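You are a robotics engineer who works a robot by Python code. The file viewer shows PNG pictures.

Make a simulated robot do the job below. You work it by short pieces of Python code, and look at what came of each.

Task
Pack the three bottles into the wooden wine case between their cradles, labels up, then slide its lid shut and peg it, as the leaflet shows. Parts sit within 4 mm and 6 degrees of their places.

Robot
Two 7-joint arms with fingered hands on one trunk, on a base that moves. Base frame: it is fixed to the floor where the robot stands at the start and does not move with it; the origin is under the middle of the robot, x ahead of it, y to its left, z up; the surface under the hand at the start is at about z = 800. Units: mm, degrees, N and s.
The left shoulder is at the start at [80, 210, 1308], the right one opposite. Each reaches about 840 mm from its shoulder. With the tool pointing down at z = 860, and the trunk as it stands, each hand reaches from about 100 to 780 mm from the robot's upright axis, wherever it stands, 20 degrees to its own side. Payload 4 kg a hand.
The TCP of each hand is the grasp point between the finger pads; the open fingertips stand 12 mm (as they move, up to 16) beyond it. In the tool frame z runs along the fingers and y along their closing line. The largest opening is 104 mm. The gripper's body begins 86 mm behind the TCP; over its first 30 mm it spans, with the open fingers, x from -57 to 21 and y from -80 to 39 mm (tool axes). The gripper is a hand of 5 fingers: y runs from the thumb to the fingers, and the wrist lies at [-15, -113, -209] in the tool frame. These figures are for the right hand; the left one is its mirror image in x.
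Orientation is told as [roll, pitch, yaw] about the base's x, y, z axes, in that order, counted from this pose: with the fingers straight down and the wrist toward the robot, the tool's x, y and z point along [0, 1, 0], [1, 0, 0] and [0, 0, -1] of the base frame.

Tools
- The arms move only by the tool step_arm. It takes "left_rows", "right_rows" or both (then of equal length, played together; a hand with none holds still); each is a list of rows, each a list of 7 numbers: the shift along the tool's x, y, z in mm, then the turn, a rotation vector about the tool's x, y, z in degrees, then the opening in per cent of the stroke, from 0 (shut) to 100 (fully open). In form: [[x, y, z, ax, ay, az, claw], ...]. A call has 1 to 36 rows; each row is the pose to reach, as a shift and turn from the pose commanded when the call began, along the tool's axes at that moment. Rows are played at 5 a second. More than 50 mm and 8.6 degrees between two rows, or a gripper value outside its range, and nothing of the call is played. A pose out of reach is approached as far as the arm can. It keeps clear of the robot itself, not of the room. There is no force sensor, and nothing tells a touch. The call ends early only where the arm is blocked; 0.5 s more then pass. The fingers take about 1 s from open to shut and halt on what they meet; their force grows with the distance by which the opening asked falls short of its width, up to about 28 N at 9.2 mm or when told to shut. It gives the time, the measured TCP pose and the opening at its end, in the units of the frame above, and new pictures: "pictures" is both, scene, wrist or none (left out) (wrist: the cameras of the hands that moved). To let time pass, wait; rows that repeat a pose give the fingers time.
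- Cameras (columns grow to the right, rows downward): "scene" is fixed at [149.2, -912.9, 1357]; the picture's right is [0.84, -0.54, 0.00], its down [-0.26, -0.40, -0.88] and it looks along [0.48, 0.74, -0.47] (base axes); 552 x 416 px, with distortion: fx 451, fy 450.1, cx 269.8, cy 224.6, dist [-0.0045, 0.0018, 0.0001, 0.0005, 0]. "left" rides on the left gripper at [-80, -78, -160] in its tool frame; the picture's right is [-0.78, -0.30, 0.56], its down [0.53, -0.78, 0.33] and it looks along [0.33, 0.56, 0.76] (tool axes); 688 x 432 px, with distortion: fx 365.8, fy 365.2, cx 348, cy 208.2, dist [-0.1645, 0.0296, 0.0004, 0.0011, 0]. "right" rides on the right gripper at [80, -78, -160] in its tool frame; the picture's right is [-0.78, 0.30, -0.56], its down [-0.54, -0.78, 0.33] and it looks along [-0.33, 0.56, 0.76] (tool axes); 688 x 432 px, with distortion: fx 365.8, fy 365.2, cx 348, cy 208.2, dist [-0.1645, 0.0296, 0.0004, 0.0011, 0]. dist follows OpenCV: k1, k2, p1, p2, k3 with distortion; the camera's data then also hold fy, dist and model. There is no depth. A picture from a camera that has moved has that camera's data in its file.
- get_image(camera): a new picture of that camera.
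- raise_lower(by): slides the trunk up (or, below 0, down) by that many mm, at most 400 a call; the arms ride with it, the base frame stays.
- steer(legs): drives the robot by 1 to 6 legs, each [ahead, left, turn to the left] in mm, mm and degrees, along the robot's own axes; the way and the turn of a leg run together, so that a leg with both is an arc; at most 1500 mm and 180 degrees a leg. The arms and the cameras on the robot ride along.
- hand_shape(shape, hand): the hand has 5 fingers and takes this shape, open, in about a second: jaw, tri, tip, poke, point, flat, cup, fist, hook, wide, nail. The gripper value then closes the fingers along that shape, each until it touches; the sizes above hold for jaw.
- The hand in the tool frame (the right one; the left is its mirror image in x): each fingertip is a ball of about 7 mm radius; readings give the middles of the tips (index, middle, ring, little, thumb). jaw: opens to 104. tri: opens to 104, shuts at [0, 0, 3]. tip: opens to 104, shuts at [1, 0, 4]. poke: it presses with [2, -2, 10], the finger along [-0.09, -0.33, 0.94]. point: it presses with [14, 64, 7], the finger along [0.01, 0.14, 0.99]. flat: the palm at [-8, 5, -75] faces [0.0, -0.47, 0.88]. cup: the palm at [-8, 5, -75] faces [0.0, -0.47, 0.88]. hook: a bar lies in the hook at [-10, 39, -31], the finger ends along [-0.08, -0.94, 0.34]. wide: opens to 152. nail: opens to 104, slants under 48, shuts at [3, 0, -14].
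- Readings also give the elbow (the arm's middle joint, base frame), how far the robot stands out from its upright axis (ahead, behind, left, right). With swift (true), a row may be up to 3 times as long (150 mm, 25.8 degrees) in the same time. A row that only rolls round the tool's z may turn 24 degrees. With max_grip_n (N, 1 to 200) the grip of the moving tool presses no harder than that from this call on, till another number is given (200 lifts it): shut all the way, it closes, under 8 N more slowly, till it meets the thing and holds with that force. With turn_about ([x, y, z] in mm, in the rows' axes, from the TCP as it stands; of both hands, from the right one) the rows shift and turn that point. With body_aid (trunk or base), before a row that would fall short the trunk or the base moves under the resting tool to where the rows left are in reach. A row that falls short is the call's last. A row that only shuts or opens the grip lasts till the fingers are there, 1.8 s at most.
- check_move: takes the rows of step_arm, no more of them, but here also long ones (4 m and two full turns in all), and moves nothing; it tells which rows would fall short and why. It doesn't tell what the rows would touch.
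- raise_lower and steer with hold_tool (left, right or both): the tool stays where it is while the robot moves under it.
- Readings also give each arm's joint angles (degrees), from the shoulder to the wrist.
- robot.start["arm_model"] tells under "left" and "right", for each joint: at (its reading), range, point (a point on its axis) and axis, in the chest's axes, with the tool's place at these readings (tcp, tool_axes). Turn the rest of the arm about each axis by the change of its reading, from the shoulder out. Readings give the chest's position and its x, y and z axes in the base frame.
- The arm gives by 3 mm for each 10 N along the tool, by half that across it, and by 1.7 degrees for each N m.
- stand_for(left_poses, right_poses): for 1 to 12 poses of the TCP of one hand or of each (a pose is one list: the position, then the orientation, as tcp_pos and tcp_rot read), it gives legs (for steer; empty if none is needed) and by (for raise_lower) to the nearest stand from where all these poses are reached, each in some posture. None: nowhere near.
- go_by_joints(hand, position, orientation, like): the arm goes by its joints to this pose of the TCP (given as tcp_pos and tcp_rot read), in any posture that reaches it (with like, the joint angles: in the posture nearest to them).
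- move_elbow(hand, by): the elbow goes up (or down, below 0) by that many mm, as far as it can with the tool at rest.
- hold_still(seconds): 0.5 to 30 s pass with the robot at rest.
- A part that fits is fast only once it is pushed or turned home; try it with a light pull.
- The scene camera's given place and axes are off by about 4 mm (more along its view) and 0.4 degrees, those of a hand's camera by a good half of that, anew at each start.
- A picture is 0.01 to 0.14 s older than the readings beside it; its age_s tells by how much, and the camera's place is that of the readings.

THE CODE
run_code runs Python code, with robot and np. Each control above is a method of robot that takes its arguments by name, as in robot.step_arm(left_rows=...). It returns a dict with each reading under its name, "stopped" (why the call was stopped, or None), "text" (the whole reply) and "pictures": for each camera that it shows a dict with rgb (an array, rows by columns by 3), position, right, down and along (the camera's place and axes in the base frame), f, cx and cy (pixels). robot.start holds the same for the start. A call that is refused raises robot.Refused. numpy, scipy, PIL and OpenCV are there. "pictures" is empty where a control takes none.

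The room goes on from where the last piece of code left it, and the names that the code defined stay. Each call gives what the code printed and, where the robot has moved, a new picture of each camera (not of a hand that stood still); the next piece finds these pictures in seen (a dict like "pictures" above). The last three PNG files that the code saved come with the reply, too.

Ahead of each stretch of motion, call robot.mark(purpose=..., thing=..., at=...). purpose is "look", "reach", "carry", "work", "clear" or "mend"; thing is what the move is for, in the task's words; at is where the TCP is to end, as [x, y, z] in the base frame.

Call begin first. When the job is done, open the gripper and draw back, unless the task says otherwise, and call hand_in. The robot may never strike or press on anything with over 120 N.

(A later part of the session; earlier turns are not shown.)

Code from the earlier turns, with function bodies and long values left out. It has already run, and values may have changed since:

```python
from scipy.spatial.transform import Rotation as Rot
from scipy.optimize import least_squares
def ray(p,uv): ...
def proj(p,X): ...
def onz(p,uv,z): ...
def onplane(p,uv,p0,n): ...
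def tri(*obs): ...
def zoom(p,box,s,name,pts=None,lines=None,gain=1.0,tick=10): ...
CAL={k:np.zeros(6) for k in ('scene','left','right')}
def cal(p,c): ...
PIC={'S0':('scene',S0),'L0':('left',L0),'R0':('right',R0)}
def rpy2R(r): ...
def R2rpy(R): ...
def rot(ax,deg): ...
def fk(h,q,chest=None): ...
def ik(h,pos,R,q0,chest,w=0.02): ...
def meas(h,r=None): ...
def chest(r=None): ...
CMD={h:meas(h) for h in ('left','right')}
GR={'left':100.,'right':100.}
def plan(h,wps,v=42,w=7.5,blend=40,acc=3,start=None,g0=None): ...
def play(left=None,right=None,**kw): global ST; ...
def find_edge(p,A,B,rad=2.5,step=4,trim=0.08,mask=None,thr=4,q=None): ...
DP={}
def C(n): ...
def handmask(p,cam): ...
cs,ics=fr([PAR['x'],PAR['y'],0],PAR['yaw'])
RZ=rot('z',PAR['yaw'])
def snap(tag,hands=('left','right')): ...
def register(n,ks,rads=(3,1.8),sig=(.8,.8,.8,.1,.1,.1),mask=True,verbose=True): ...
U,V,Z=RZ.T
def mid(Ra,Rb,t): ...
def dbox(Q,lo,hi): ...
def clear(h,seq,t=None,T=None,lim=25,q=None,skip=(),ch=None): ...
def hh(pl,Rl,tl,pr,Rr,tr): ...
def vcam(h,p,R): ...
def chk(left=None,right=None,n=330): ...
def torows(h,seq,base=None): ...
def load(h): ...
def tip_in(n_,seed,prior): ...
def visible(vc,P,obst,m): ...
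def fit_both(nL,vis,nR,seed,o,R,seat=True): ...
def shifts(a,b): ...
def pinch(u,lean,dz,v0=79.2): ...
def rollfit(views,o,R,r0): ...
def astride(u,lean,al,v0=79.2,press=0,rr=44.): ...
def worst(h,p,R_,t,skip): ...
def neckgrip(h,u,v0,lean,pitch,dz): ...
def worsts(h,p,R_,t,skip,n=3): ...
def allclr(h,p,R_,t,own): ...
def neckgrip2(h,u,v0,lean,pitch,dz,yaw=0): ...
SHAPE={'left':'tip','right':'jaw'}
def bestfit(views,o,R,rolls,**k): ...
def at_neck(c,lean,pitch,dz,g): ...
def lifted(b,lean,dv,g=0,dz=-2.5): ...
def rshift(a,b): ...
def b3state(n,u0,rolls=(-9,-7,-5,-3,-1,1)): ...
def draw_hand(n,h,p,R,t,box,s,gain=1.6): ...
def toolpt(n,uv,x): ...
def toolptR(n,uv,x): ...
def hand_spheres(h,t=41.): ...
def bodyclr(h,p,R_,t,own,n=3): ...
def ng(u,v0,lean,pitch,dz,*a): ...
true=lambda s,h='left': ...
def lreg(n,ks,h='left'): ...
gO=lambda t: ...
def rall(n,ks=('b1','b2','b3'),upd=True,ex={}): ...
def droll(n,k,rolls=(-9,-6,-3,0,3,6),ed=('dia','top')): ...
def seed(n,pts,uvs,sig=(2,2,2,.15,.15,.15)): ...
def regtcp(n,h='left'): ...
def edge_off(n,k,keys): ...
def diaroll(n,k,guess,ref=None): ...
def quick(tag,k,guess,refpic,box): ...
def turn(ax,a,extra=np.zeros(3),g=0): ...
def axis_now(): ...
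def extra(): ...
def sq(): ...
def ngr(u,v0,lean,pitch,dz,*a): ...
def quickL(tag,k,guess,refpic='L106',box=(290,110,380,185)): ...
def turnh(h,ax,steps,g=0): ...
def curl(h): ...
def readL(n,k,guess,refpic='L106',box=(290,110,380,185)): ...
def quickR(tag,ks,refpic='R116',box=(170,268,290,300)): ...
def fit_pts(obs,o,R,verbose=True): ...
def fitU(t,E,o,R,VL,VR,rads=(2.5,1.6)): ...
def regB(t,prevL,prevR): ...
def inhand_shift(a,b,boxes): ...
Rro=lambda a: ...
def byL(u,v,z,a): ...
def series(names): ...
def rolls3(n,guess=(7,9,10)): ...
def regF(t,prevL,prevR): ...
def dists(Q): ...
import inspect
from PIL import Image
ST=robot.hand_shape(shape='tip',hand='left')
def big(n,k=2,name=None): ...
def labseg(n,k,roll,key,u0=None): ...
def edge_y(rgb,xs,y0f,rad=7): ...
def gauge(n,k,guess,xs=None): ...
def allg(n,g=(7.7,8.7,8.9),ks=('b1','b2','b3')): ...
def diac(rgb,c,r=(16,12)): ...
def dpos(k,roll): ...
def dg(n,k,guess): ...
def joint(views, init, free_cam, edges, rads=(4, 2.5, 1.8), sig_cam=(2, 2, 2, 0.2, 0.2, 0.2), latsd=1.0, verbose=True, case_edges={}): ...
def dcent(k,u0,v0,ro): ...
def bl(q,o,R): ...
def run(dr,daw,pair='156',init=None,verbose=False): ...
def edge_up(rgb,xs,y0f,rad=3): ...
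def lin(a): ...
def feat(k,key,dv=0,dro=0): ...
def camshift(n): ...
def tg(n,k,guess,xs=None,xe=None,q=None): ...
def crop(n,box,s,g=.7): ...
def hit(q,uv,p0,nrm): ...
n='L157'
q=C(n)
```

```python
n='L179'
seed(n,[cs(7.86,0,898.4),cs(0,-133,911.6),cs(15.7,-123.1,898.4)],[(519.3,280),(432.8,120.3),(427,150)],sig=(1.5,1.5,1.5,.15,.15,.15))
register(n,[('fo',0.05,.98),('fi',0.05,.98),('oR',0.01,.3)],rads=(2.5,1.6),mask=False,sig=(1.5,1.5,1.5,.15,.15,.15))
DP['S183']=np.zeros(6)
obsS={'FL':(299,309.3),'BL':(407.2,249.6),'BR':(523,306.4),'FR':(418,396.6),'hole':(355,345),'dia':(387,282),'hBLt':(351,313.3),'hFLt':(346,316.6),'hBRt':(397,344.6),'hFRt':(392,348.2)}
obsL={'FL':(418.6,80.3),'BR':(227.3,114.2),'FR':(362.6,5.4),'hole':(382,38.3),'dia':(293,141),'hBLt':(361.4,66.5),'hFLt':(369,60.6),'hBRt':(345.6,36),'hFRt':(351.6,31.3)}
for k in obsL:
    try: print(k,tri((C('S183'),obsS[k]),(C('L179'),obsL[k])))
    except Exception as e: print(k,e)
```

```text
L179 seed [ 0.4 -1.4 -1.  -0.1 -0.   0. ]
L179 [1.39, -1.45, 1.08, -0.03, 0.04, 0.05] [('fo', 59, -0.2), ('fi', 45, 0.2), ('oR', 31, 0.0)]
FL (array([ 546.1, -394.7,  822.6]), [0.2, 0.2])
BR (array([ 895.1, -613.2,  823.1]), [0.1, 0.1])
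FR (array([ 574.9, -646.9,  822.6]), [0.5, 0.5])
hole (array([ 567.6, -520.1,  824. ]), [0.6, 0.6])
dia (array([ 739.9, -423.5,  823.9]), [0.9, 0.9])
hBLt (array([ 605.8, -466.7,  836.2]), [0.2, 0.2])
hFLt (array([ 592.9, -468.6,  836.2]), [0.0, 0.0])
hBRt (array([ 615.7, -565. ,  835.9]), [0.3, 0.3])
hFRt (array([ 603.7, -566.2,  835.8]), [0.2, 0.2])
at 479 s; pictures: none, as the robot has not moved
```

```python
LD=dict(L=324.,W=127.3,t=5.5,hu=44.5,hl=49.5,hw=6.2,hh=13.,uh=7.9,du=176.,dv=77.,dd=16.)
def lsegs(m):
    L,W,t,hu,hl,hw,hh=[m[k] for k in ('L','W','t','hu','hl','hw','hh')]; E={}
    for nm,z in (('t',0),('b',-t)):
        E['L'+nm]=((0,W,z),(L,W,z)); E['R'+nm]=((0,-W,z),(L,-W,z)); E['F'+nm]=((0,W,z),(0,-W,z)); E['B'+nm]=((L,W,z),(L,-W,z))
    for nm,z in (('t',hh),('b',0)):
        E['hF'+nm]=((hu-hw,hl,z),(hu-hw,-hl,z)); E['hB'+nm]=((hu+hw,hl,z),(hu+hw,-hl,z)); E['hL'+nm]=((hu-hw,hl,z),(hu+hw,hl,z)); E['hR'+nm]=((hu-hw,-hl,z),(hu+hw,-hl,z))
    for a,su in (('F',-1),('B',1)):
        for b,sv in (('L',1),('R',-1)): E['hv'+a+b]=((hu+su*hw,sv*hl,0),(hu+su*hw,sv*hl,hh))
    dm=[(m['du']+m['dd'],m['dv'],0),(m['du'],m['dv']+m['dd'],0),(m['du']-m['dd'],m['dv'],0),(m['du'],m['dv']-m['dd'],0)]
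    for i in range(4): E['d%d'%i]=(dm[i],dm[(i+1)%4])
    return {k:np.array(v,float) for k,v in E.items()}
def fit_lid(vis,o,R,free=(),rads=(4,2.5,1.6),pr=(6,6,6,3,3,3),pivot=(160,0,0),cams=(),sig_cam=(1.5,1.5,1.5,.15,.15,.15),verbose=True,pts=()):
    o=np.array(o,float); pv=np.array(pivot,float); o0,R0=o.copy(),R.copy(); m0=dict(LD); base={n:DP[n].copy() for n in cams}
    x=np.zeros(6+len(free)+6*len(cams))
    def unpack(x):
        R2=R0@Rot.from_rotvec(np.radians(x[3:6])).as_matrix(); o2=o0+R0@(pv+x[:3])-R2@pv; m=dict(m0); m.update({k:m0[k]+v for k,v in zip(free,x[6:])}); Q={}
        for n in set(vis)|set(p[0] for p in pts):
            if n in cams: j=6+len(free)+6*cams.index(n); Q[n]=cal(PIC[n][1],CAL[PIC[n][0]]+base[n]+x[j:j+6])
            else: Q[n]=C(n)
        return o2,R2,m,Q
    for rad in rads:
        o,R,m,Q=unpack(x); E=lsegs(m); ob=[]
        for n,ks in vis.items():
            for k in ks:
                k,tr=(k,(0,1)) if isinstance(k,str) else (k[0],k[1:]); A,B=E[k]
                f=find_edge(PIC[n][1],o+R@(A+tr[0]*(B-A)),o+R@(A+tr[1]*(B-A)),rad=rad,q=Q[n],trim=.2 if np.linalg.norm(B-A)<30 else .03)
                if f: ob.append((n,k,tr[0]+(tr[1]-tr[0])*np.array([y[0] for y in f]),np.array([y[1] for y in f]),np.array([y[2] for y in f])))
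        def ers(x):
            o,R,m,Q=unpack(x); E=lsegs(m); out=[((proj(Q[n],o+(E[k][0]+np.outer(t,E[k][1]-E[k][0]))@R.T)-uv)*nr).sum(1) for n,k,t,uv,nr in ob]
            return out,[(proj(Q[n],(o+R@np.array(P(m) if callable(P) else P,float))[None])[0]-np.array(uv)) for n,P,uv in pts]
        pri=np.r_[pr,[4]*len(free),np.tile(sig_cam,len(cams))]
        def res(x):
            a,b=ers(x); return np.concatenate([e/(.35*np.sqrt(max(1,len(e)/3))) for e in a]+[e/.5 for e in b]+[x/pri])
        s=least_squares(res,x,loss='soft_l1',f_scale=1.5); x=s.x
    o,R,m,Q=unpack(x); sd=np.sqrt(np.diag(np.linalg.inv(s.jac.T@s.jac)))
    if verbose:
        a,b=ers(x); print('sd',sd[:6].round(2).tolist(),{k:(round(float(m[k]),1),round(float(s_),1)) for k,s_ in zip(free,sd[6:])},'cams',x[6+len(free):].round(2).tolist()); print([(e[0],e[1],len(v),round(float(v.mean()),1)) for e,v in zip(ob,a)],[v.round(1).tolist() for v in b])
    return o,R,m,Q
def lidlines(o,R,m=None,ks=None): return [np.linspace(o+R@v[0],o+R@v[1],25) for k,v in lsegs(m or LD).items() if ks is None or k in ks]
def lidpose(o,R): 
    Rc=RZ.T@R; e=Rot.from_matrix(Rc).as_euler('xyz',degrees=True); return 'front-centre(case) %s roll %.2f pitch %.2f yaw %.2f'%(ics(o).round(1),*e)
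o0=np.array([560.5,-520.8,823.]); R0_=rot(Z,6.3)
print((R0_.T@(np.array([739.9,-423.5,823.9])-o0)).round(1))
LD['du'],LD['dv']=189.,77.
VIS={'S183':['Lt','Bt','Rb','Fb','hBt','hFb','d0','d1','d2','d3'],'L179':[('Lt',0,.55),('Lb',0,.55),'Rt','Ft',('Bt',.65,1),'hBb','hFt','hLt','hLb','hvBL','hvFL','hRt','d0','d1','d2','d3']}
hole=lambda m:(m['uh'],0,0)
o,R,m,Q=fit_lid(VIS,o0,R0_,free=('L','W','t','hu','hl','hw','hh','uh','du','dv','dd'),pr=(6,6,6,.2,.2,3),rads=(2.5,1.8,1.4),pts=[('S183',hole,(355,345)),('L179',hole,(382,38.3))])
print(o.round(1),Rot.from_matrix(R).as_euler('xyz',degrees=True).round(2))
zoom(Q['S183'],(280,230,540,410),5,'z.png',lines=lidlines(o,R,m)); zoom(Q['L179'],(215,0,460,190),5,'z2.png',lines=lidlines(o,R,m))
```

```text
[189.   77.    0.9]
sd [0.28, 0.27, 0.19, 0.09, 0.1, 0.11] {'L': (323.3, 0.8), 'W': (127.9, 0.3), 't': (3.7, 0.7), 'hu': (45.1, 0.3), 'hl': (49.0, 0.4), 'hw': (7.0, 0.2), 'hh': (13.1, 0.3), 'uh': (8.5, 0.7), 'du': (190.5, 0.4), 'dv': (77.9, 0.4), 'dd': (20.2, 0.3)} cams []
[('S183', 'Lt', 30, -0.2), ('S183', 'Bt', 32, 0.5), ('S183', 'Rb', 33, -0.0), ('S183', 'Fb', 37, 0.0), ('S183', 'hBt', 10, 0.1), ('S183', 'hFb', 12, 0.2), ('S183', 'd0', 3, -0.4), ('S183', 'd1', 2, 0.1), ('S183', 'd2', 3, 0.2), ('S183', 'd3', 2, -0.5), ('L179', 'Lt', 34, 0.2), ('L179', 'Rt', 43, 0.2), ('L179', 'Ft', 21, -0.0), ('L179', 'Bt', 6, -0.4), ('L179', 'hBb', 6, 0.1), ('L179', 'hFt', 5, -0.4), ('L179', 'hLt', 2, 0.1), ('L179', 'hLb', 2, -0.1), ('L179', 'hvBL', 2, -0.4), ('L179', 'hvFL', 2, 0.6), ('L179', 'hRt', 2, -0.0), ('L179', 'd0', 3, 0.2), ('L179', 'd1', 4, -0.1), ('L179', 'd2', 3, -0.2), ('L179', 'd3', 4, 0.3)] [[-0.4, 0.3], [-0.2, 0.2]]
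[ 559.1 -520.8  823.6] [0.1 0.  6.1]
at 479 s; pictures: z.png, z2.png
```

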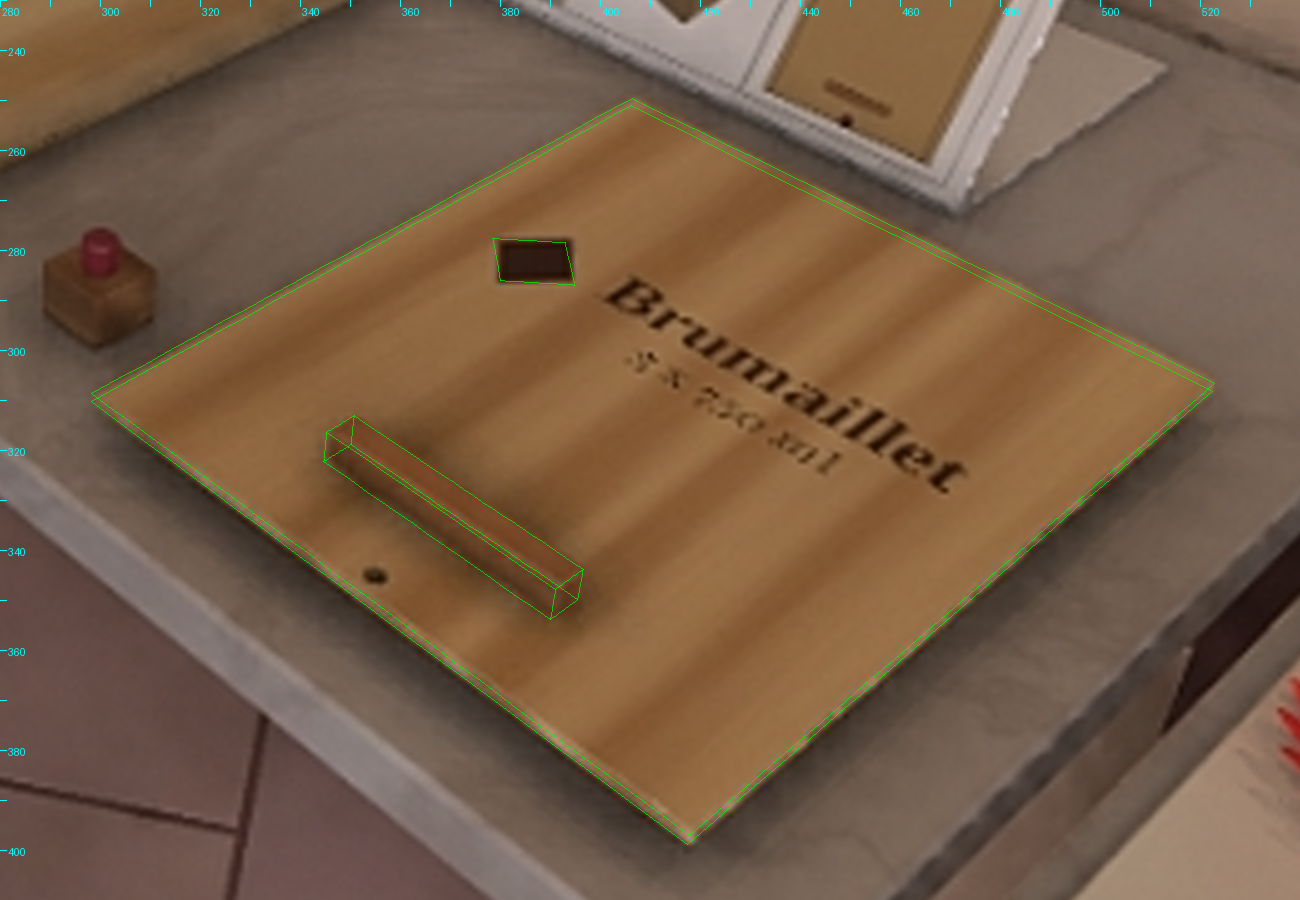

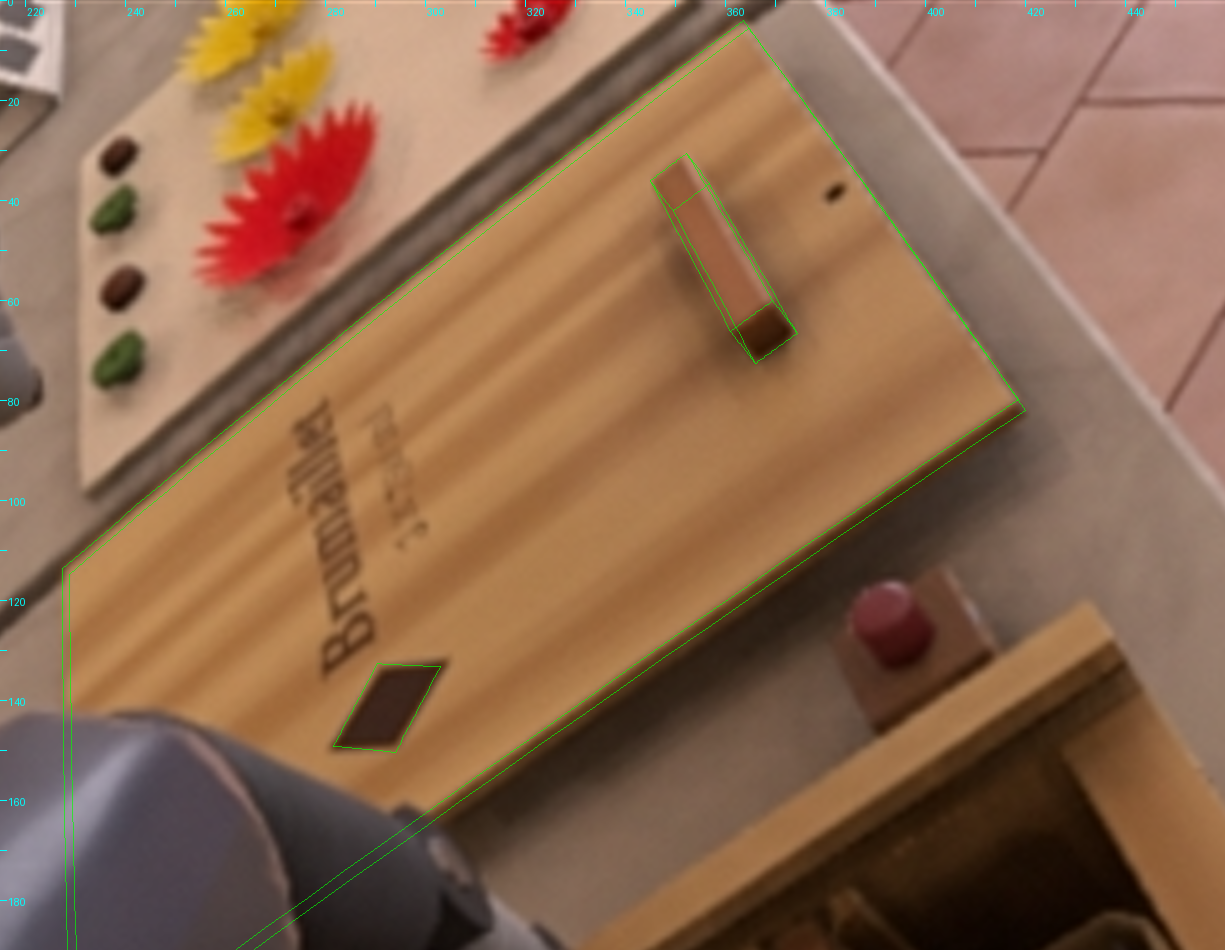

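```python
LD.update(L=324.,W=127.7,t=5.,hu=45.,hl=49.,hw=6.6,hh=13.,uh=8.,du=190.,dv=77.8,dd=20.5); LID=(np.array([559.3,-520.8,823.5]),rot(Z,6.1))
```

```text
at 479 s; pictures: none, as the robot has not moved
```

```python
def lidgrip(pitch=9.8,v=3.,dz=0.):
    R=rpy2R([0,-pitch,0]); return np.array([25.8,v,2.6])-R[:,2]*(3.5-dz),R   # TCP in the lid frame
gp,gR=lidgrip(); TL=(-gR.T@gp,gR.T)   # lid in tool frame
def hand_for(o,R,T=None):
    T=T or TL; Rt=R@T[1].T; return o-Rt@T[0],Rt
pick=hand_for(*LID); st_=hand_for(cs(-335,0,904.7),RZ); en_=hand_for(cs(0,0,904.7),RZ); pegp=(np.array([591.6,-335.2,834]),rpy2R([0,0,0])); pegq=(cs(8,0,915),rpy2R([0,0,7]))
ch0=chest(); q0=np.array([30,25,-20,90,10,-60,0.])
for bx,by in ((-100,-150),(-130,-120),(-80,-200),(-170,-20),(-110,-230)):
    ch=(np.array([bx+3,by-1.3,1308.]),np.eye(3)); print('base',bx,by)
    for nm,(p,R) in (('pick',pick),('start',st_),('end',en_),('peg',pegp),('hole',pegq)):
        q,e=ik('right',p,R,q0,ch); pts=fk('right',q,ch)[2]; print('  ',nm,p.round(),q.round(),round(e,1),'sh-wr',round(np.linalg.norm(pts[5]-pts[1])),'wrist-axis',round(np.hypot(*(pts[5][:2]-[bx,by]))),'elb',(pts[3]-[bx,by,0]).round())
r_=robot.stand_for(right_poses=[list(map(float,np.r_[p,R2rpy(R)])) for p,R in (st_,en_,pegp,pegq)]); print(r_['text'][:400])
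r_=robot.stand_for(right_poses=[list(map(float,np.r_[p,R2rpy(R)])) for p,R in (pick,st_,en_,pegp,pegq)]); print(r_['text'][:400])
```

```text
base -100 -150
   pick [ 584. -515.  830.] [ 25.  46. -10.  27.  42. -34. -48.] 0.0 sh-wr 575 wrist-axis 669 elb [ 263. -299. 1087.]
   start [ 216. -141.  911.] [  3. -23. -50. 113. -46. -61.  41.] 0.0 sh-wr 296 wrist-axis 173 elb [ -48. -221. 1036.]
   end [548. -97. 911.] [-16.  43. -28.  50.  -9. -51.  40.] 0.0 sh-wr 526 wrist-axis 504 elb [ 269. -168. 1078.]
   peg [ 592. -335.  834.] [  5.  46. -21.  33.  10. -41.   9.] 0.0 sh-wr 565 wrist-axis 612 elb [ 283. -238. 1089.]
   hole [ 531. -102.  915.] [-16.  47. -27.  49.   0. -61.  34.] 0.0 sh-wr 530 wrist-axis 521 elb [ 283. -163. 1092.]
base -130 -120
   pick [ 584. -515.  830.] [ 23.  60.   9.   2.  42. -27. -68.] 7.6 sh-wr 599 wrist-axis 700 elb [ 311. -307. 1141.]
   start [ 216. -141.  911.] [  9. -23. -45. 115. -38. -56.  30.] 0.0 sh-wr 289 wrist-axis 209 elb [ -52. -206. 1038.]
   end [548. -97. 911.] [-13.  46. -26.  45.  -5. -47.  34.] 0.0 sh-wr 539 wrist-axis 534 elb [ 281. -174. 1088.]
   peg [ 592. -335.  834.] [  4.  57. -17.  13.  15. -33.  -0.] 0.1 sh-wr 591 wrist-axis 650 elb [ 320. -235. 1129.]
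   hole [ 531. -102.  915.] [-13.  50. -26.  43.   3. -57.  28.] 0.0 sh-wr 543 wrist-axis 550 elb [ 296. -169. 1103.]
base -80 -200
   pick [ 584. -515.  830.] [ 25.  37. -20.  43.  35. -35. -32.] 0.0 sh-wr 544 wrist-axis 624 elb [ 227. -288. 1058.]
   start [ 216. -141.  911.] [ -4. -10. -62. 107. -47. -76.  57.] 0.0 sh-wr 325 wrist-axis 154 elb [  23. -233. 1014.]
   end [548. -97. 911.] [-22.  46. -30.  47. -12. -53.  48.] 0.0 sh-wr 535 wrist-axis 489 elb [ 271. -143. 1086.]
   peg [ 592. -335.  834.] [  2.  42. -24.  40.   4. -45.  19.] 0.0 sh-wr 550 wrist-axis 578 elb [ 269. -225. 1075.]
   hole [ 531. -102.  915.] [-22.  49. -28.  46.  -2. -62.  41.] 0.0 sh-wr 538 wrist-axis 505 elb [ 283. -137. 1099.]
base -170 -20
   pick [ 584. -515.  830.] [ 28.  61.  11.   2.  45. -21. -77.] 65.3 sh-wr 599 wrist-axis 715 elb [ 305. -327. 1146.]
   start [ 216. -141.  911.] [ 17. -24. -26. 119.  -8. -50.  -2.] 0.0 sh-wr 272 wrist-axis 287 elb [ -53. -180. 1040.]
   end [548. -97. 911.] [ -3.  48. -24.  42.   6. -42.  16.] 0.0 sh-wr 546 wrist-axis 584 elb [ 290. -210. 1093.]
   peg [ 592. -335.  834.] [ 12.  63.  -9.   2.  23. -23. -21.] 30.6 sh-wr 599 wrist-axis 684 elb [ 331. -266. 1153.]
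   hole [ 531. -102.  915.] [ -3.  52. -23.  39.  10. -53.  13.] 0.0 sh-wr 552 wrist-axis 601 elb [ 306. -207. 1110.]
base -110 -230
   pick [ 584. -515.  830.] [ 19.  42. -19.  34.  33. -31. -28.] 0.0 sh-wr 562 wrist-axis 633 elb [ 256. -278. 1074.]
   start [ 216. -141.  911.] [-16.   6. -57. 100. -37. -83.  64.] 0.0 sh-wr 355 wrist-axis 190 elb [ 105. -222. 1009.]
   end [548. -97. 911.] [-28.  56. -29.  27. -11. -45.  51.] 0.0 sh-wr 573 wrist-axis 523 elb [ 295. -106. 1127.]
   peg [ 592. -335.  834.] [ -5.  52. -22.  23.   5. -38.  22.] 0.0 sh-wr 580 wrist-axis 600 elb [ 305. -198. 1110.]
   hole [ 531. -102.  915.] [-29.  60. -27.  25.  -1. -53.  42.] 0.0 sh-wr 577 wrist-axis 539 elb [ 304.  -99. 1143.]
legs: []
by: 0.0
legs: []
by: 0.0
at 479 s; pictures: scene
```

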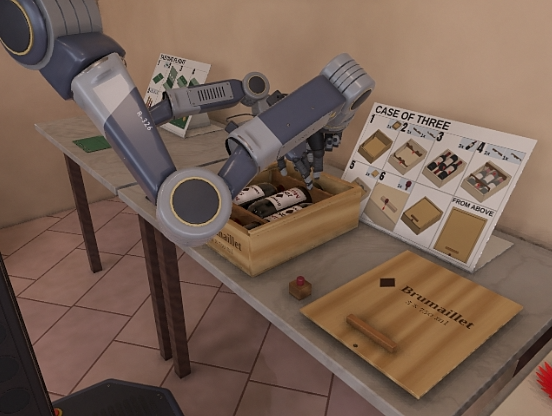

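```python
BX,BY=-85,-150; chN=(np.array([BX+3,BY-1.3,1308.]),np.eye(3))
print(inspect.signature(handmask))
mouth=np.array([cs(0,126,903),cs(0,-126,903),cs(8,0,899)])
SH0=dict(SHAPE); SHAPE['right']='jaw'
def spheres(h,p,R,t):
    A=hand_spheres(h,t); return np.c_[A[:,:3]@R.T+p,A[:,3]]
hp=hand_for(cs(-329,0,904.7),RZ); vc=vcam('right',*hp); own=spheres('right',*hp,33)[:-2]
print('right cam',ics(vc['position']).round(),visible(vc,mouth,own,np.zeros((432,688),bool)))
qR,_=ik('right',*hp,q0,chN); ptsR=fk('right',qR,chN)[2]
best=[]; SHAPE['left']='tip'
qL0=np.array([-30,25,30,80,10,-60,-30.])
for yaw in (-20,-40,-60,-80):
  for pit in (-55,-40,-25):
    for rol in (-20,0,20):
      R=rot(Z,yaw+7.45)@rpy2R([rol,pit,0])
      for u in (-60,-20,20,60):
        for v in (150,190,230):
          for z in (900,940):
            p=cs(u,v,z); vc=vcam('left',p,R); S=spheres('left',p,R,42); vis=visible(vc,mouth[:2],S[:-2],np.zeros((432,688),bool))
            if not all(isinstance(x,tuple) and 25<x[0]<660 and 20<x[1]<410 for x in vis): continue
            Qc=ics(S[:,:3]); clr=min((dbox(Qc,(-340,-133,800),(341,133,912))-S[:,3]).min(),(S[:,2]-S[:,3]).min()-840)
            if clr<18: continue
            w=p+R@np.array([15,-113,-209.]); reach=np.linalg.norm(w-np.array([BX+80,BY+210,1308]))
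            if reach>570: continue
            c=ics(vc['position']); d0=np.linalg.norm(c-[0,126,903]); d1=np.linalg.norm(c-[0,-126,903]); el=np.degrees(np.arcsin((c[2]-903)/d0))
            best.append((d0+.5*d1+1.5*el+.4*abs(c[0]+30),yaw,pit,rol,u,v,z,c.round().tolist(),vis,round(reach),round(clr)))
best.sort(key=lambda x:x[0])
for b in best[:12]:
    R=rot(Z,b[1]+7.45)@rpy2R([b[3],b[2],0]); q,e=ik('left',cs(*b[4:7]),R,qL0,chN); print(round(b[0]),b[1:],q.round(),round(e,1))
SHAPE.update(SH0)
```

```text
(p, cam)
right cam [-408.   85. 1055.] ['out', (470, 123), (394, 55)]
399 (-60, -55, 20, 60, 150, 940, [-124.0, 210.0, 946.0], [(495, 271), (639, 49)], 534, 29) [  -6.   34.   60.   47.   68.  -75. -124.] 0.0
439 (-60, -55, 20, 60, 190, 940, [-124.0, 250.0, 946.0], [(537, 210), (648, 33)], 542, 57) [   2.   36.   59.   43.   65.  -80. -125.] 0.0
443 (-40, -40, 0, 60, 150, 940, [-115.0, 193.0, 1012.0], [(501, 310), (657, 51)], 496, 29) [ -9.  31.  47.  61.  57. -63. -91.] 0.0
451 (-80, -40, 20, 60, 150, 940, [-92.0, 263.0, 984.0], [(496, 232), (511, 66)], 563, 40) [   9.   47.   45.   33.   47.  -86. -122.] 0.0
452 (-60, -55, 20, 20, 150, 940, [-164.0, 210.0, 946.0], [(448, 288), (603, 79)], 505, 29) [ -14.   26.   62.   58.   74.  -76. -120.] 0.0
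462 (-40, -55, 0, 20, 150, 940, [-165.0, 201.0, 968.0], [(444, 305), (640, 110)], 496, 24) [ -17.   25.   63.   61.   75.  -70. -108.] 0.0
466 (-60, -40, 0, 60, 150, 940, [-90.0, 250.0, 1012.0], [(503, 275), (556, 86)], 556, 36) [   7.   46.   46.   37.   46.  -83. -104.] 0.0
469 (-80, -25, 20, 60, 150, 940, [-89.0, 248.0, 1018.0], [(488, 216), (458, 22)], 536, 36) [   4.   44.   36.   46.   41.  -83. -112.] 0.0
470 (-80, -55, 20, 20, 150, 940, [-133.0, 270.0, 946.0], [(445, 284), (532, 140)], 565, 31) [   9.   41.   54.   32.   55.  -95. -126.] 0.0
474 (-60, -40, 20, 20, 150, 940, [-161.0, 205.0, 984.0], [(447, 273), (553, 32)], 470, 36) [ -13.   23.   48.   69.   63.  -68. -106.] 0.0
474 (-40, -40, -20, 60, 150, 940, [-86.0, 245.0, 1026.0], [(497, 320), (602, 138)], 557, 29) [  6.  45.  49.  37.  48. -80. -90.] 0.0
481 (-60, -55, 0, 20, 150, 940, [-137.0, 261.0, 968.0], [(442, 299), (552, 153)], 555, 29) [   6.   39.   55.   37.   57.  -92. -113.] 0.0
at 479 s; pictures: none, as the robot has not moved
```

```python
SHAPE['right']='jaw'
dB=np.array([BX-169.7,BY+20.3,0.])
OBSL=(cs(55,155,945),rot(Z,-60+7.45)@rpy2R([20,-53,0]))
pre=(pick[0]-pick[1][:,2]*105+np.array([-10,0,0]),pick[1])
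sl=plan('left',[(CMD['left'][0]+np.array([-10,25,62]),mid(CMD['left'][1],OBSL[1],.1) if 't' in inspect.signature(mid).parameters or len(inspect.signature(mid).parameters)>2 else CMD['left'][1],50,35),(OBSL[0]-dB+np.array([-15,-70,45]),mid(CMD['left'][1],OBSL[1],.75),45,42),(OBSL[0]-dB,OBSL[1],45,35)],blend=40)
GR_=GR['right']; GR['right']=100
sr=plan('right',[(pre[0]-dB+np.array([-50,30,50]),mid(CMD['right'][1],pre[1],.6),85,30),(pre[0]-dB,pre[1],80,25)],blend=40)
GR['right']=GR_
qL=clear('left',sl,q=np.array(ST['left_joint angles'],float),lim=40); print(qL.round())
qR=clear('right',sr,q=np.array(ST['right_joint angles'],float),lim=60); print(qR.round())
n_=max(len(sl),len(sr)); print([hh(*sl[min(i,len(sl)-1)][:2],40,*sr[min(i,len(sr)-1)][:2],55)[0] for i in range(n_)])
# during the drive
clear('left',[(OBSL[0]-dB*t,OBSL[1],45) for t in np.linspace(1,0,8)],lim=60); clear('right',[(pre[0]-dB*t,pre[1],80) for t in np.linspace(1,0,8)],lim=80)
print(pre[0]-dB,OBSL[0]-dB, fk('left',qL,chest())[2][[3,5]].round())
chk(left=sl,right=sr);
```

```text
12 rows; closest: {('hand', 'b2'): (39.2, 0), ('hand', 'upB'): (23.1, 0)}
[ -10.   36.   69.   51.   61.  -78. -122.]
10 rows; closest: {}
[ 50.  45. -52.  62.  45. -48. -16.]
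[np.float64(91.1), np.float64(111.6), np.float64(149.8), np.float64(204.6), np.float64(262.5), np.float64(317.3), np.float64(366.9), np.float64(387.5), np.float64(412.6), np.float64(444.5), np.float64(471.3), np.float64(480.2)]
8 rows; closest: {('hand', 'wallL'): (30.1, 7), ('hand', 'upF'): (46.6, 7), ('hand', 'wallF'): (45.3, 7)}
8 rows; closest: {}
[ 811.  -387.3  933. ] [812.4 187.1 945. ] [[ 416.  139. 1062.]
 [ 627.  334.  976.]]
12 rows: every row is in reach left
at 479 s; pictures: scene
```

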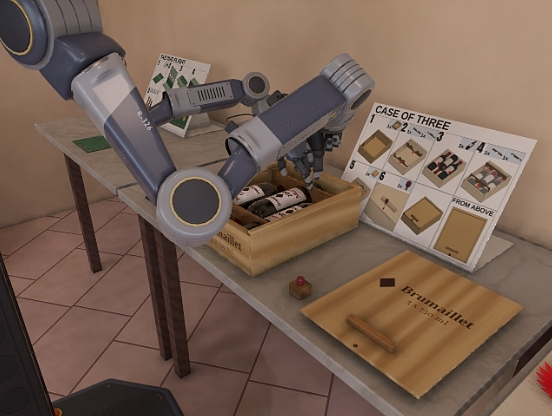

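```python
up=lambda P,z:(P[0]+Z*z,P[1])
way=[pre,pick,up(pick,120),(0.5*(pick[0]+st_[0])+np.array([-50,0,85]),st_[1]),up(st_,30),st_,en_,up(en_,80),up(pegp,80),pegp,up(pegp,130),up(pegq,50),pegq]
r_=robot.check_move(right_rows=torows('right',[(p-dB,R,60) for p,R in way])); t=r_['text']; print(t[:900])
```

```text
right hand would fall short: row 5, 7, 8, 9, 12, 13 (row 5: the arm would meet the other arm; short by 4.0 mm and 0.0 degrees; the last pose is in reach with the trunk moved by 100.0 mm; with body_aid the robot looks for a place from which the rows are in reach)
right fingertips at the last pose, as now bent (base frame): [[815.0, 31.0, 911.0], [782.0, 18.0, 962.0], [781.0, 1.0, 971.0], [781.0, -10.0, 977.0], [753.0, 23.0, 912.0]]
at 479 s; pictures: scene
```

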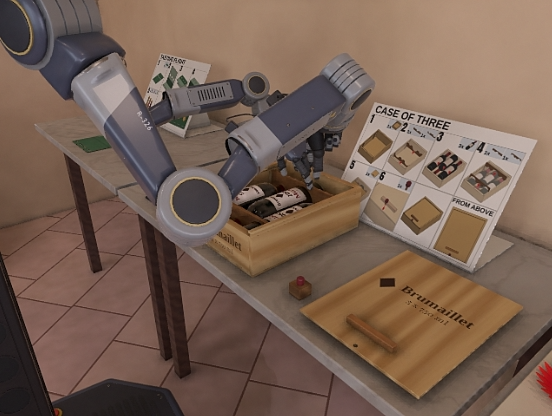

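```python
r_=robot.check_move(right_rows=torows('right',[(p-dB,R,60) for p,R in way]),left_rows=torows('left',[(OBSL[0]-dB,OBSL[1],45)]*len(way))); t=r_['text']; print(t[:900])
```

```text
every row is in reach
left fingertips at the last pose, as now bent (base frame): [[831.0, 163.0, 981.0], [780.0, 214.0, 971.0], [783.0, 232.0, 977.0], [784.0, 243.0, 982.0], [795.0, 209.0, 906.0]]
right fingertips at the last pose, as now bent (base frame): [[815.0, 31.0, 911.0], [782.0, 18.0, 962.0], [781.0, 1.0, 971.0], [781.0, -10.0, 977.0], [753.0, 23.0, 912.0]]
at 479 s; pictures: scene
```

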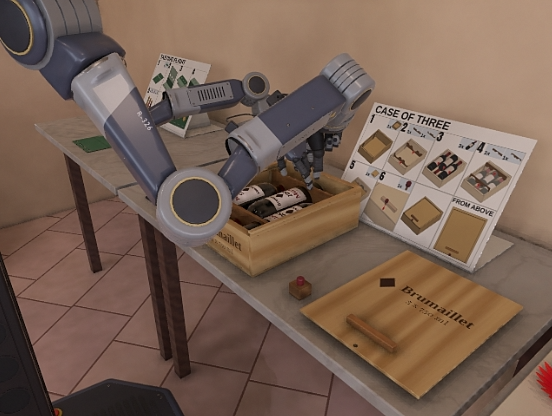

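```python
robot.mark(purpose='reach',thing='lid',at=list(map(float,pre[0])))
ST=robot.hand_shape(shape='jaw',hand='right'); SHAPE['right']='jaw'; GR['right']=100
sl=[(p,R,30+(g-45)*46/31 if g>45 else 30) for p,R,g in sl]
r=play(left=sl,right=sr,max_grip_n=200)
r=robot.steer(legs=[[float(dB[0]),float(dB[1]),0]]); ST=r; print(r['stopped'],r['text'][r['text'].find('robot x'):][:200])
for h in ('left','right'): CMD[h]=meas(h); print(h,CMD[h][0],np.round(R2rpy(CMD[h][1]),1))
snap('184',('left','right','scene')); big('L184'); big('R184'); big('S184')
```

```text
t 482.6 stopped None
left [809.4 187.6 947.2] [ 20.7 -52.9 -53. ] w 29.3 err [-3.   0.5  2.2] [0.33, -0.28, 0.11] q [ -11.5   34.3   67.3   54.2   62.8  -78.  -121.1] elb [407.5, 136.8, 1055.3]
right [ 810.5 -386.9  934.8] [-0.1 -9.8  6.2] w 84.6 err [-0.5  0.4  1.8] [-0.1, -0.01, 0.08] q [ 50.7  44.2 -51.5  64.   44.9 -48.6 -16.4] elb [363.2, -398.8, 1085.1]
None robot x, y, heading: [-87.9, -146.9, -0.4]
stands out: [708.0, 270.0, 412.0, 441.0]
chest position: [-81.7, -148.7, 1307.0]
chest axes: [[1.0, -0.0046, -0.0026], [0.0046, 1.0, 0.0007], [0.0026, -0.000
left [555.1  58.5 947.4] [ 20.1 -53.  -52.6]
right [ 554.7 -515.1  935.8] [-0.1 -9.7  6.1]
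at 485 s; pictures: scene, right, left, L184.png, R184.png, S184.png
```

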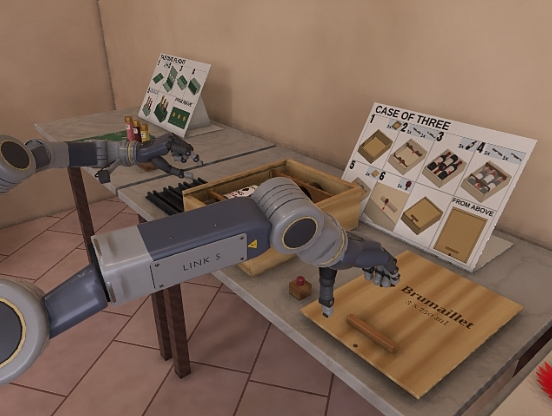

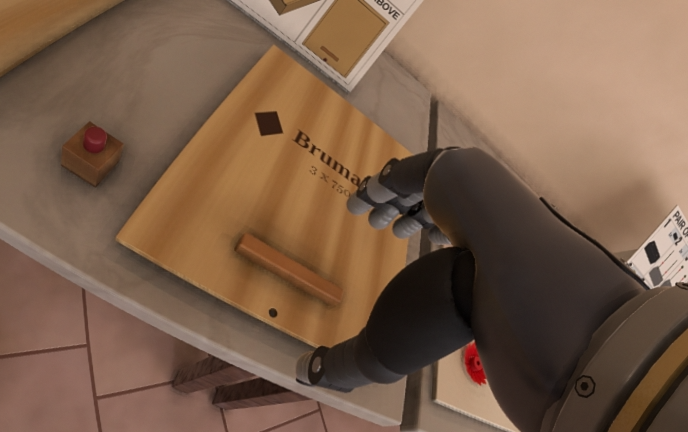

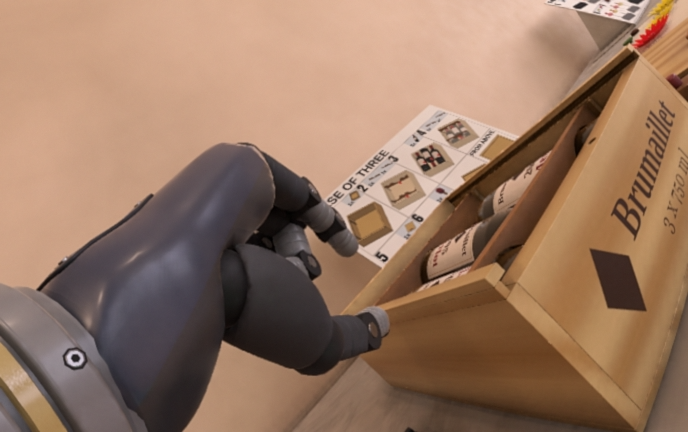

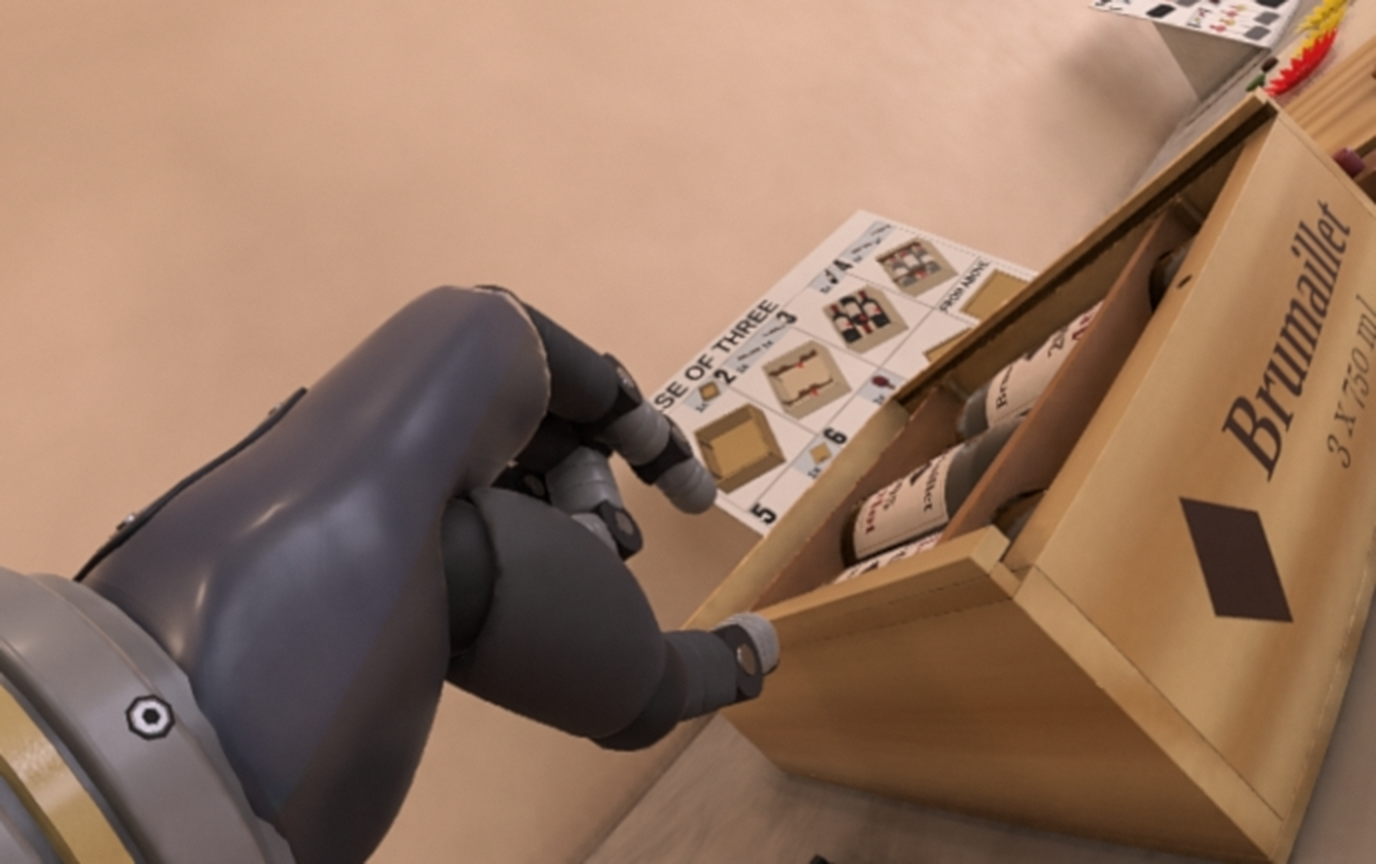

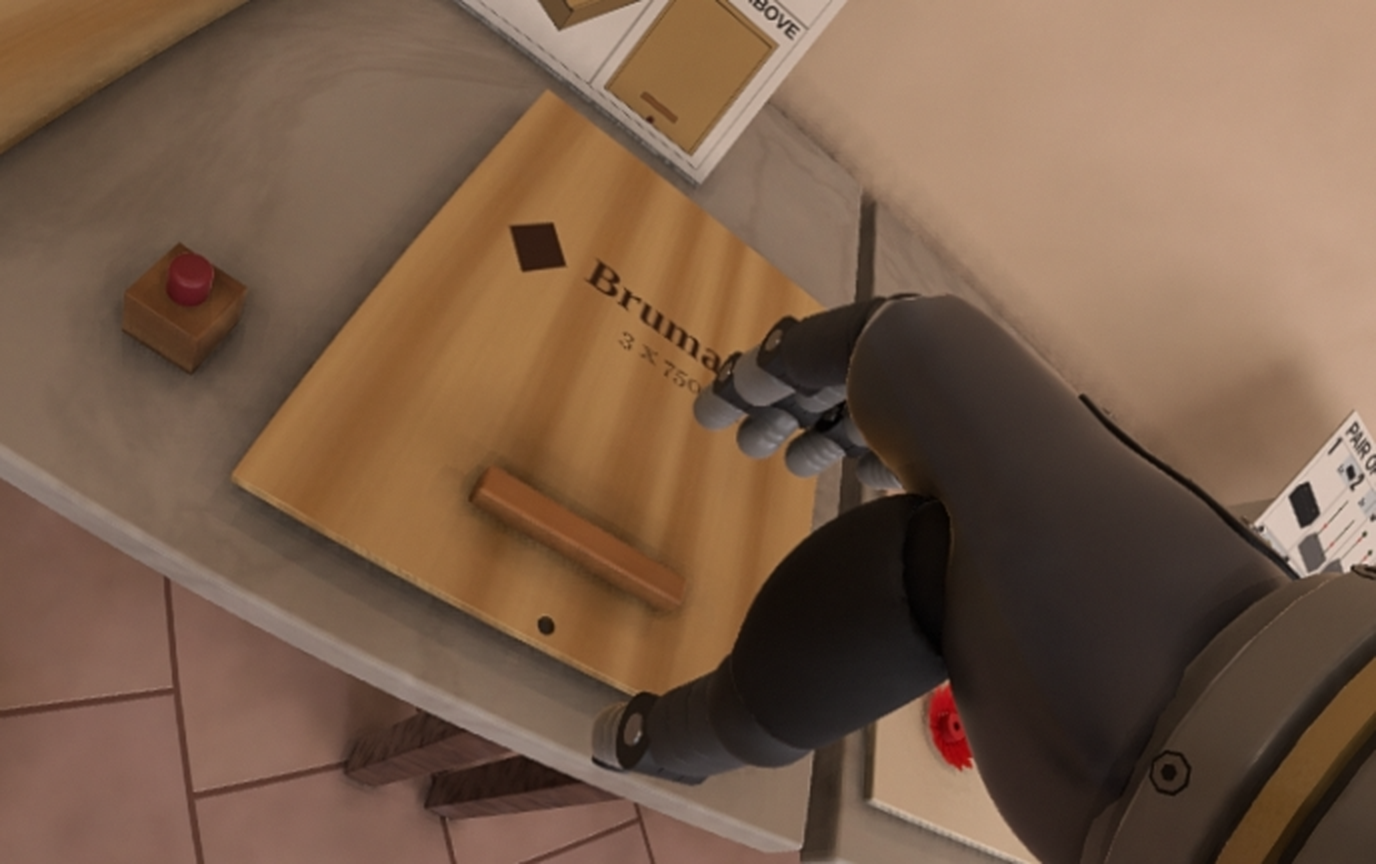

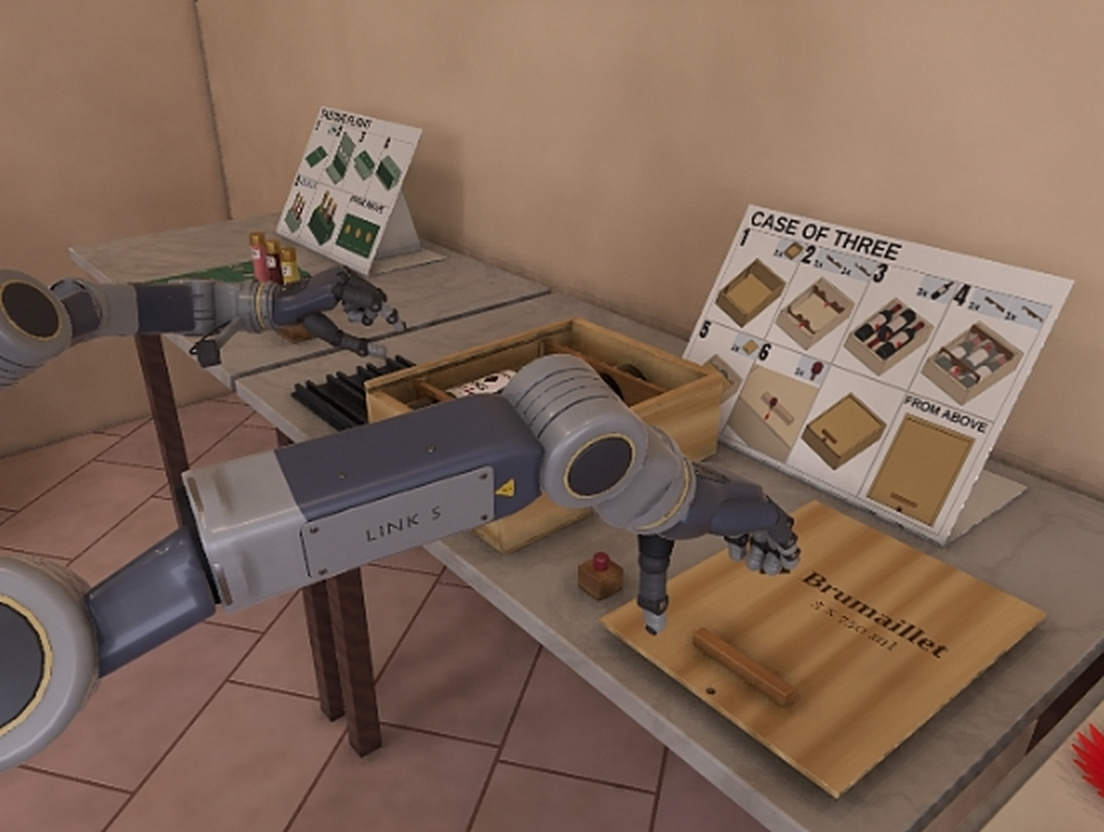

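```python
LD['de']=17.5; LD['dd']=23.
def lsegs(m):
    L,W,t,hu,hl,hw,hh=[m[k] for k in ('L','W','t','hu','hl','hw','hh')]; E={}
    for nm,z in (('t',0),('b',-t)):
        E['L'+nm]=((0,W,z),(L,W,z)); E['R'+nm]=((0,-W,z),(L,-W,z)); E['F'+nm]=((0,W,z),(0,-W,z)); E['B'+nm]=((L,W,z),(L,-W,z))
    for nm,z in (('t',hh),('b',0)):
        E['hF'+nm]=((hu-hw,hl,z),(hu-hw,-hl,z)); E['hB'+nm]=((hu+hw,hl,z),(hu+hw,-hl,z)); E['hL'+nm]=((hu-hw,hl,z),(hu+hw,hl,z)); E['hR'+nm]=((hu-hw,-hl,z),(hu+hw,-hl,z))
    for a,su in (('F',-1),('B',1)):
        for b,sv in (('L',1),('R',-1)): E['hv'+a+b]=((hu+su*hw,sv*hl,0),(hu+su*hw,sv*hl,hh)); E['v'+a+b]=(((su+1)/2*L,sv*W,0),((su+1)/2*L,sv*W,-t))
    dm=[(m['du']+m['dd'],m['dv'],0),(m['du'],m['dv']+m['de'],0),(m['du']-m['dd'],m['dv'],0),(m['du'],m['dv']-m['de'],0)]
    for i in range(4): E['d%d'%i]=(dm[i],dm[(i+1)%4])
    return {k:np.array(v,float) for k,v in E.items()}
n='R184'; DP[n]=np.zeros(6); lp=lambda u,v,z=0:LID[0]+LID[1]@np.array([u,v,z],float)
seed(n,[lp(0,127.7),lp(324,127.7),lp(8,0),lp(190,77.8)],[(116,238),(274.7,44.5),(273,312.7),(269.3,123.3)],sig=(3,3,3,.2,.2,.2))
VIS['R184']=['Lt',('Bt',0,.8),('Fb',0,.65),'hBt','hFb','hLt','d0','d1','d2','d3']
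VIS['L179']=[('Lt',0,.55),'Rt','Ft',('Bt',.65,1),'hBb','hLt','hLb','hvBL','hvFL','d0','d1','d2','d3']
o,R,m,Q=fit_lid(VIS,*LID,free=('L','W','t','hu','hl','hw','hh','uh','du','dv','dd','de'),pr=(6,6,6,.1,.1,3),rads=(2.5,1.8,1.4),cams=['R184'],pts=[('S183',hole,(355,345)),('L179',hole,(382,38.3)),('R184',hole,(273,312.7))])
print(o.round(1),Rot.from_matrix(R).as_euler('xyz',degrees=True).round(2))
zoom(Q['R184'],(100,190,360,360),5,'z.png',lines=lidlines(o,R,m)); zoom(PIC['R184'][1],(100,190,360,360),5,'z2.png',gain=1.3)
zoom(PIC['L184'][1],(470,245,540,315),14,'z3.png',gain=1.2,tick=5)
```

```text
R184 seed [-0.8 -1.6 -1.2  0.2  0.2 -0. ]
sd [0.27, 0.23, 0.17, 0.07, 0.07, 0.09] {'L': (323.0, 0.6), 'W': (127.8, 0.2), 't': (3.8, 0.6), 'hu': (45.6, 0.3), 'hl': (49.2, 0.3), 'hw': (6.4, 0.1), 'hh': (13.0, 0.4), 'uh': (8.4, 0.4), 'du': (190.8, 0.4), 'dv': (77.8, 0.3), 'dd': (23.5, 0.4), 'de': (18.0, 0.3)} cams [0.18, 0.44, 0.54, 0.02, -0.07, -0.03]
[('S183', 'Lt', 30, -0.2), ('S183', 'Bt', 32, 0.6), ('S183', 'Rb', 34, -0.0), ('S183', 'Fb', 37, 0.1), ('S183', 'hBt', 10, 0.3), ('S183', 'hFb', 11, -0.2), ('S183', 'd0', 3, -0.3), ('S183', 'd1', 2, 0.2), ('S183', 'd2', 3, 0.2), ('S183', 'd3', 2, -0.3), ('L179', 'Lt', 34, 0.3), ('L179', 'Rt', 43, 0.2), ('L179', 'Ft', 21, 0.0), ('L179', 'Bt', 6, -0.4), ('L179', 'hBb', 6, 0.2), ('L179', 'hLt', 2, 0.0), ('L179', 'hLb', 2, -0.1), ('L179', 'hvBL', 2, -0.2), ('L179', 'hvFL', 2, -0.2), ('L179', 'd0', 3, 0.3), ('L179', 'd1', 5, -0.1), ('L179', 'd2', 3, -0.2), ('L179', 'd3', 4, 0.4), ('R184', 'Lt', 60, -0.0), ('R184', 'Bt', 37, -0.1), ('R184', 'Fb', 54, -0.1), ('R184', 'hBt', 26, -0.1), ('R184', 'hFb', 15, 0.3), ('R184', 'hLt', 3, 0.0), ('R184', 'd0', 5, -0.1), ('R184', 'd1', 5, -0.0), ('R184', 'd2', 5, 0.0), ('R184', 'd3', 5, -0.0)] [[-0.4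, 0.4], [-0.2, 0.2], [-0.2, -0.1]]
[ 559.1 -521.   823.5] [ 0.1 -0.   6.2]
at 485 s; pictures: z.png, z2.png, z3.png
```

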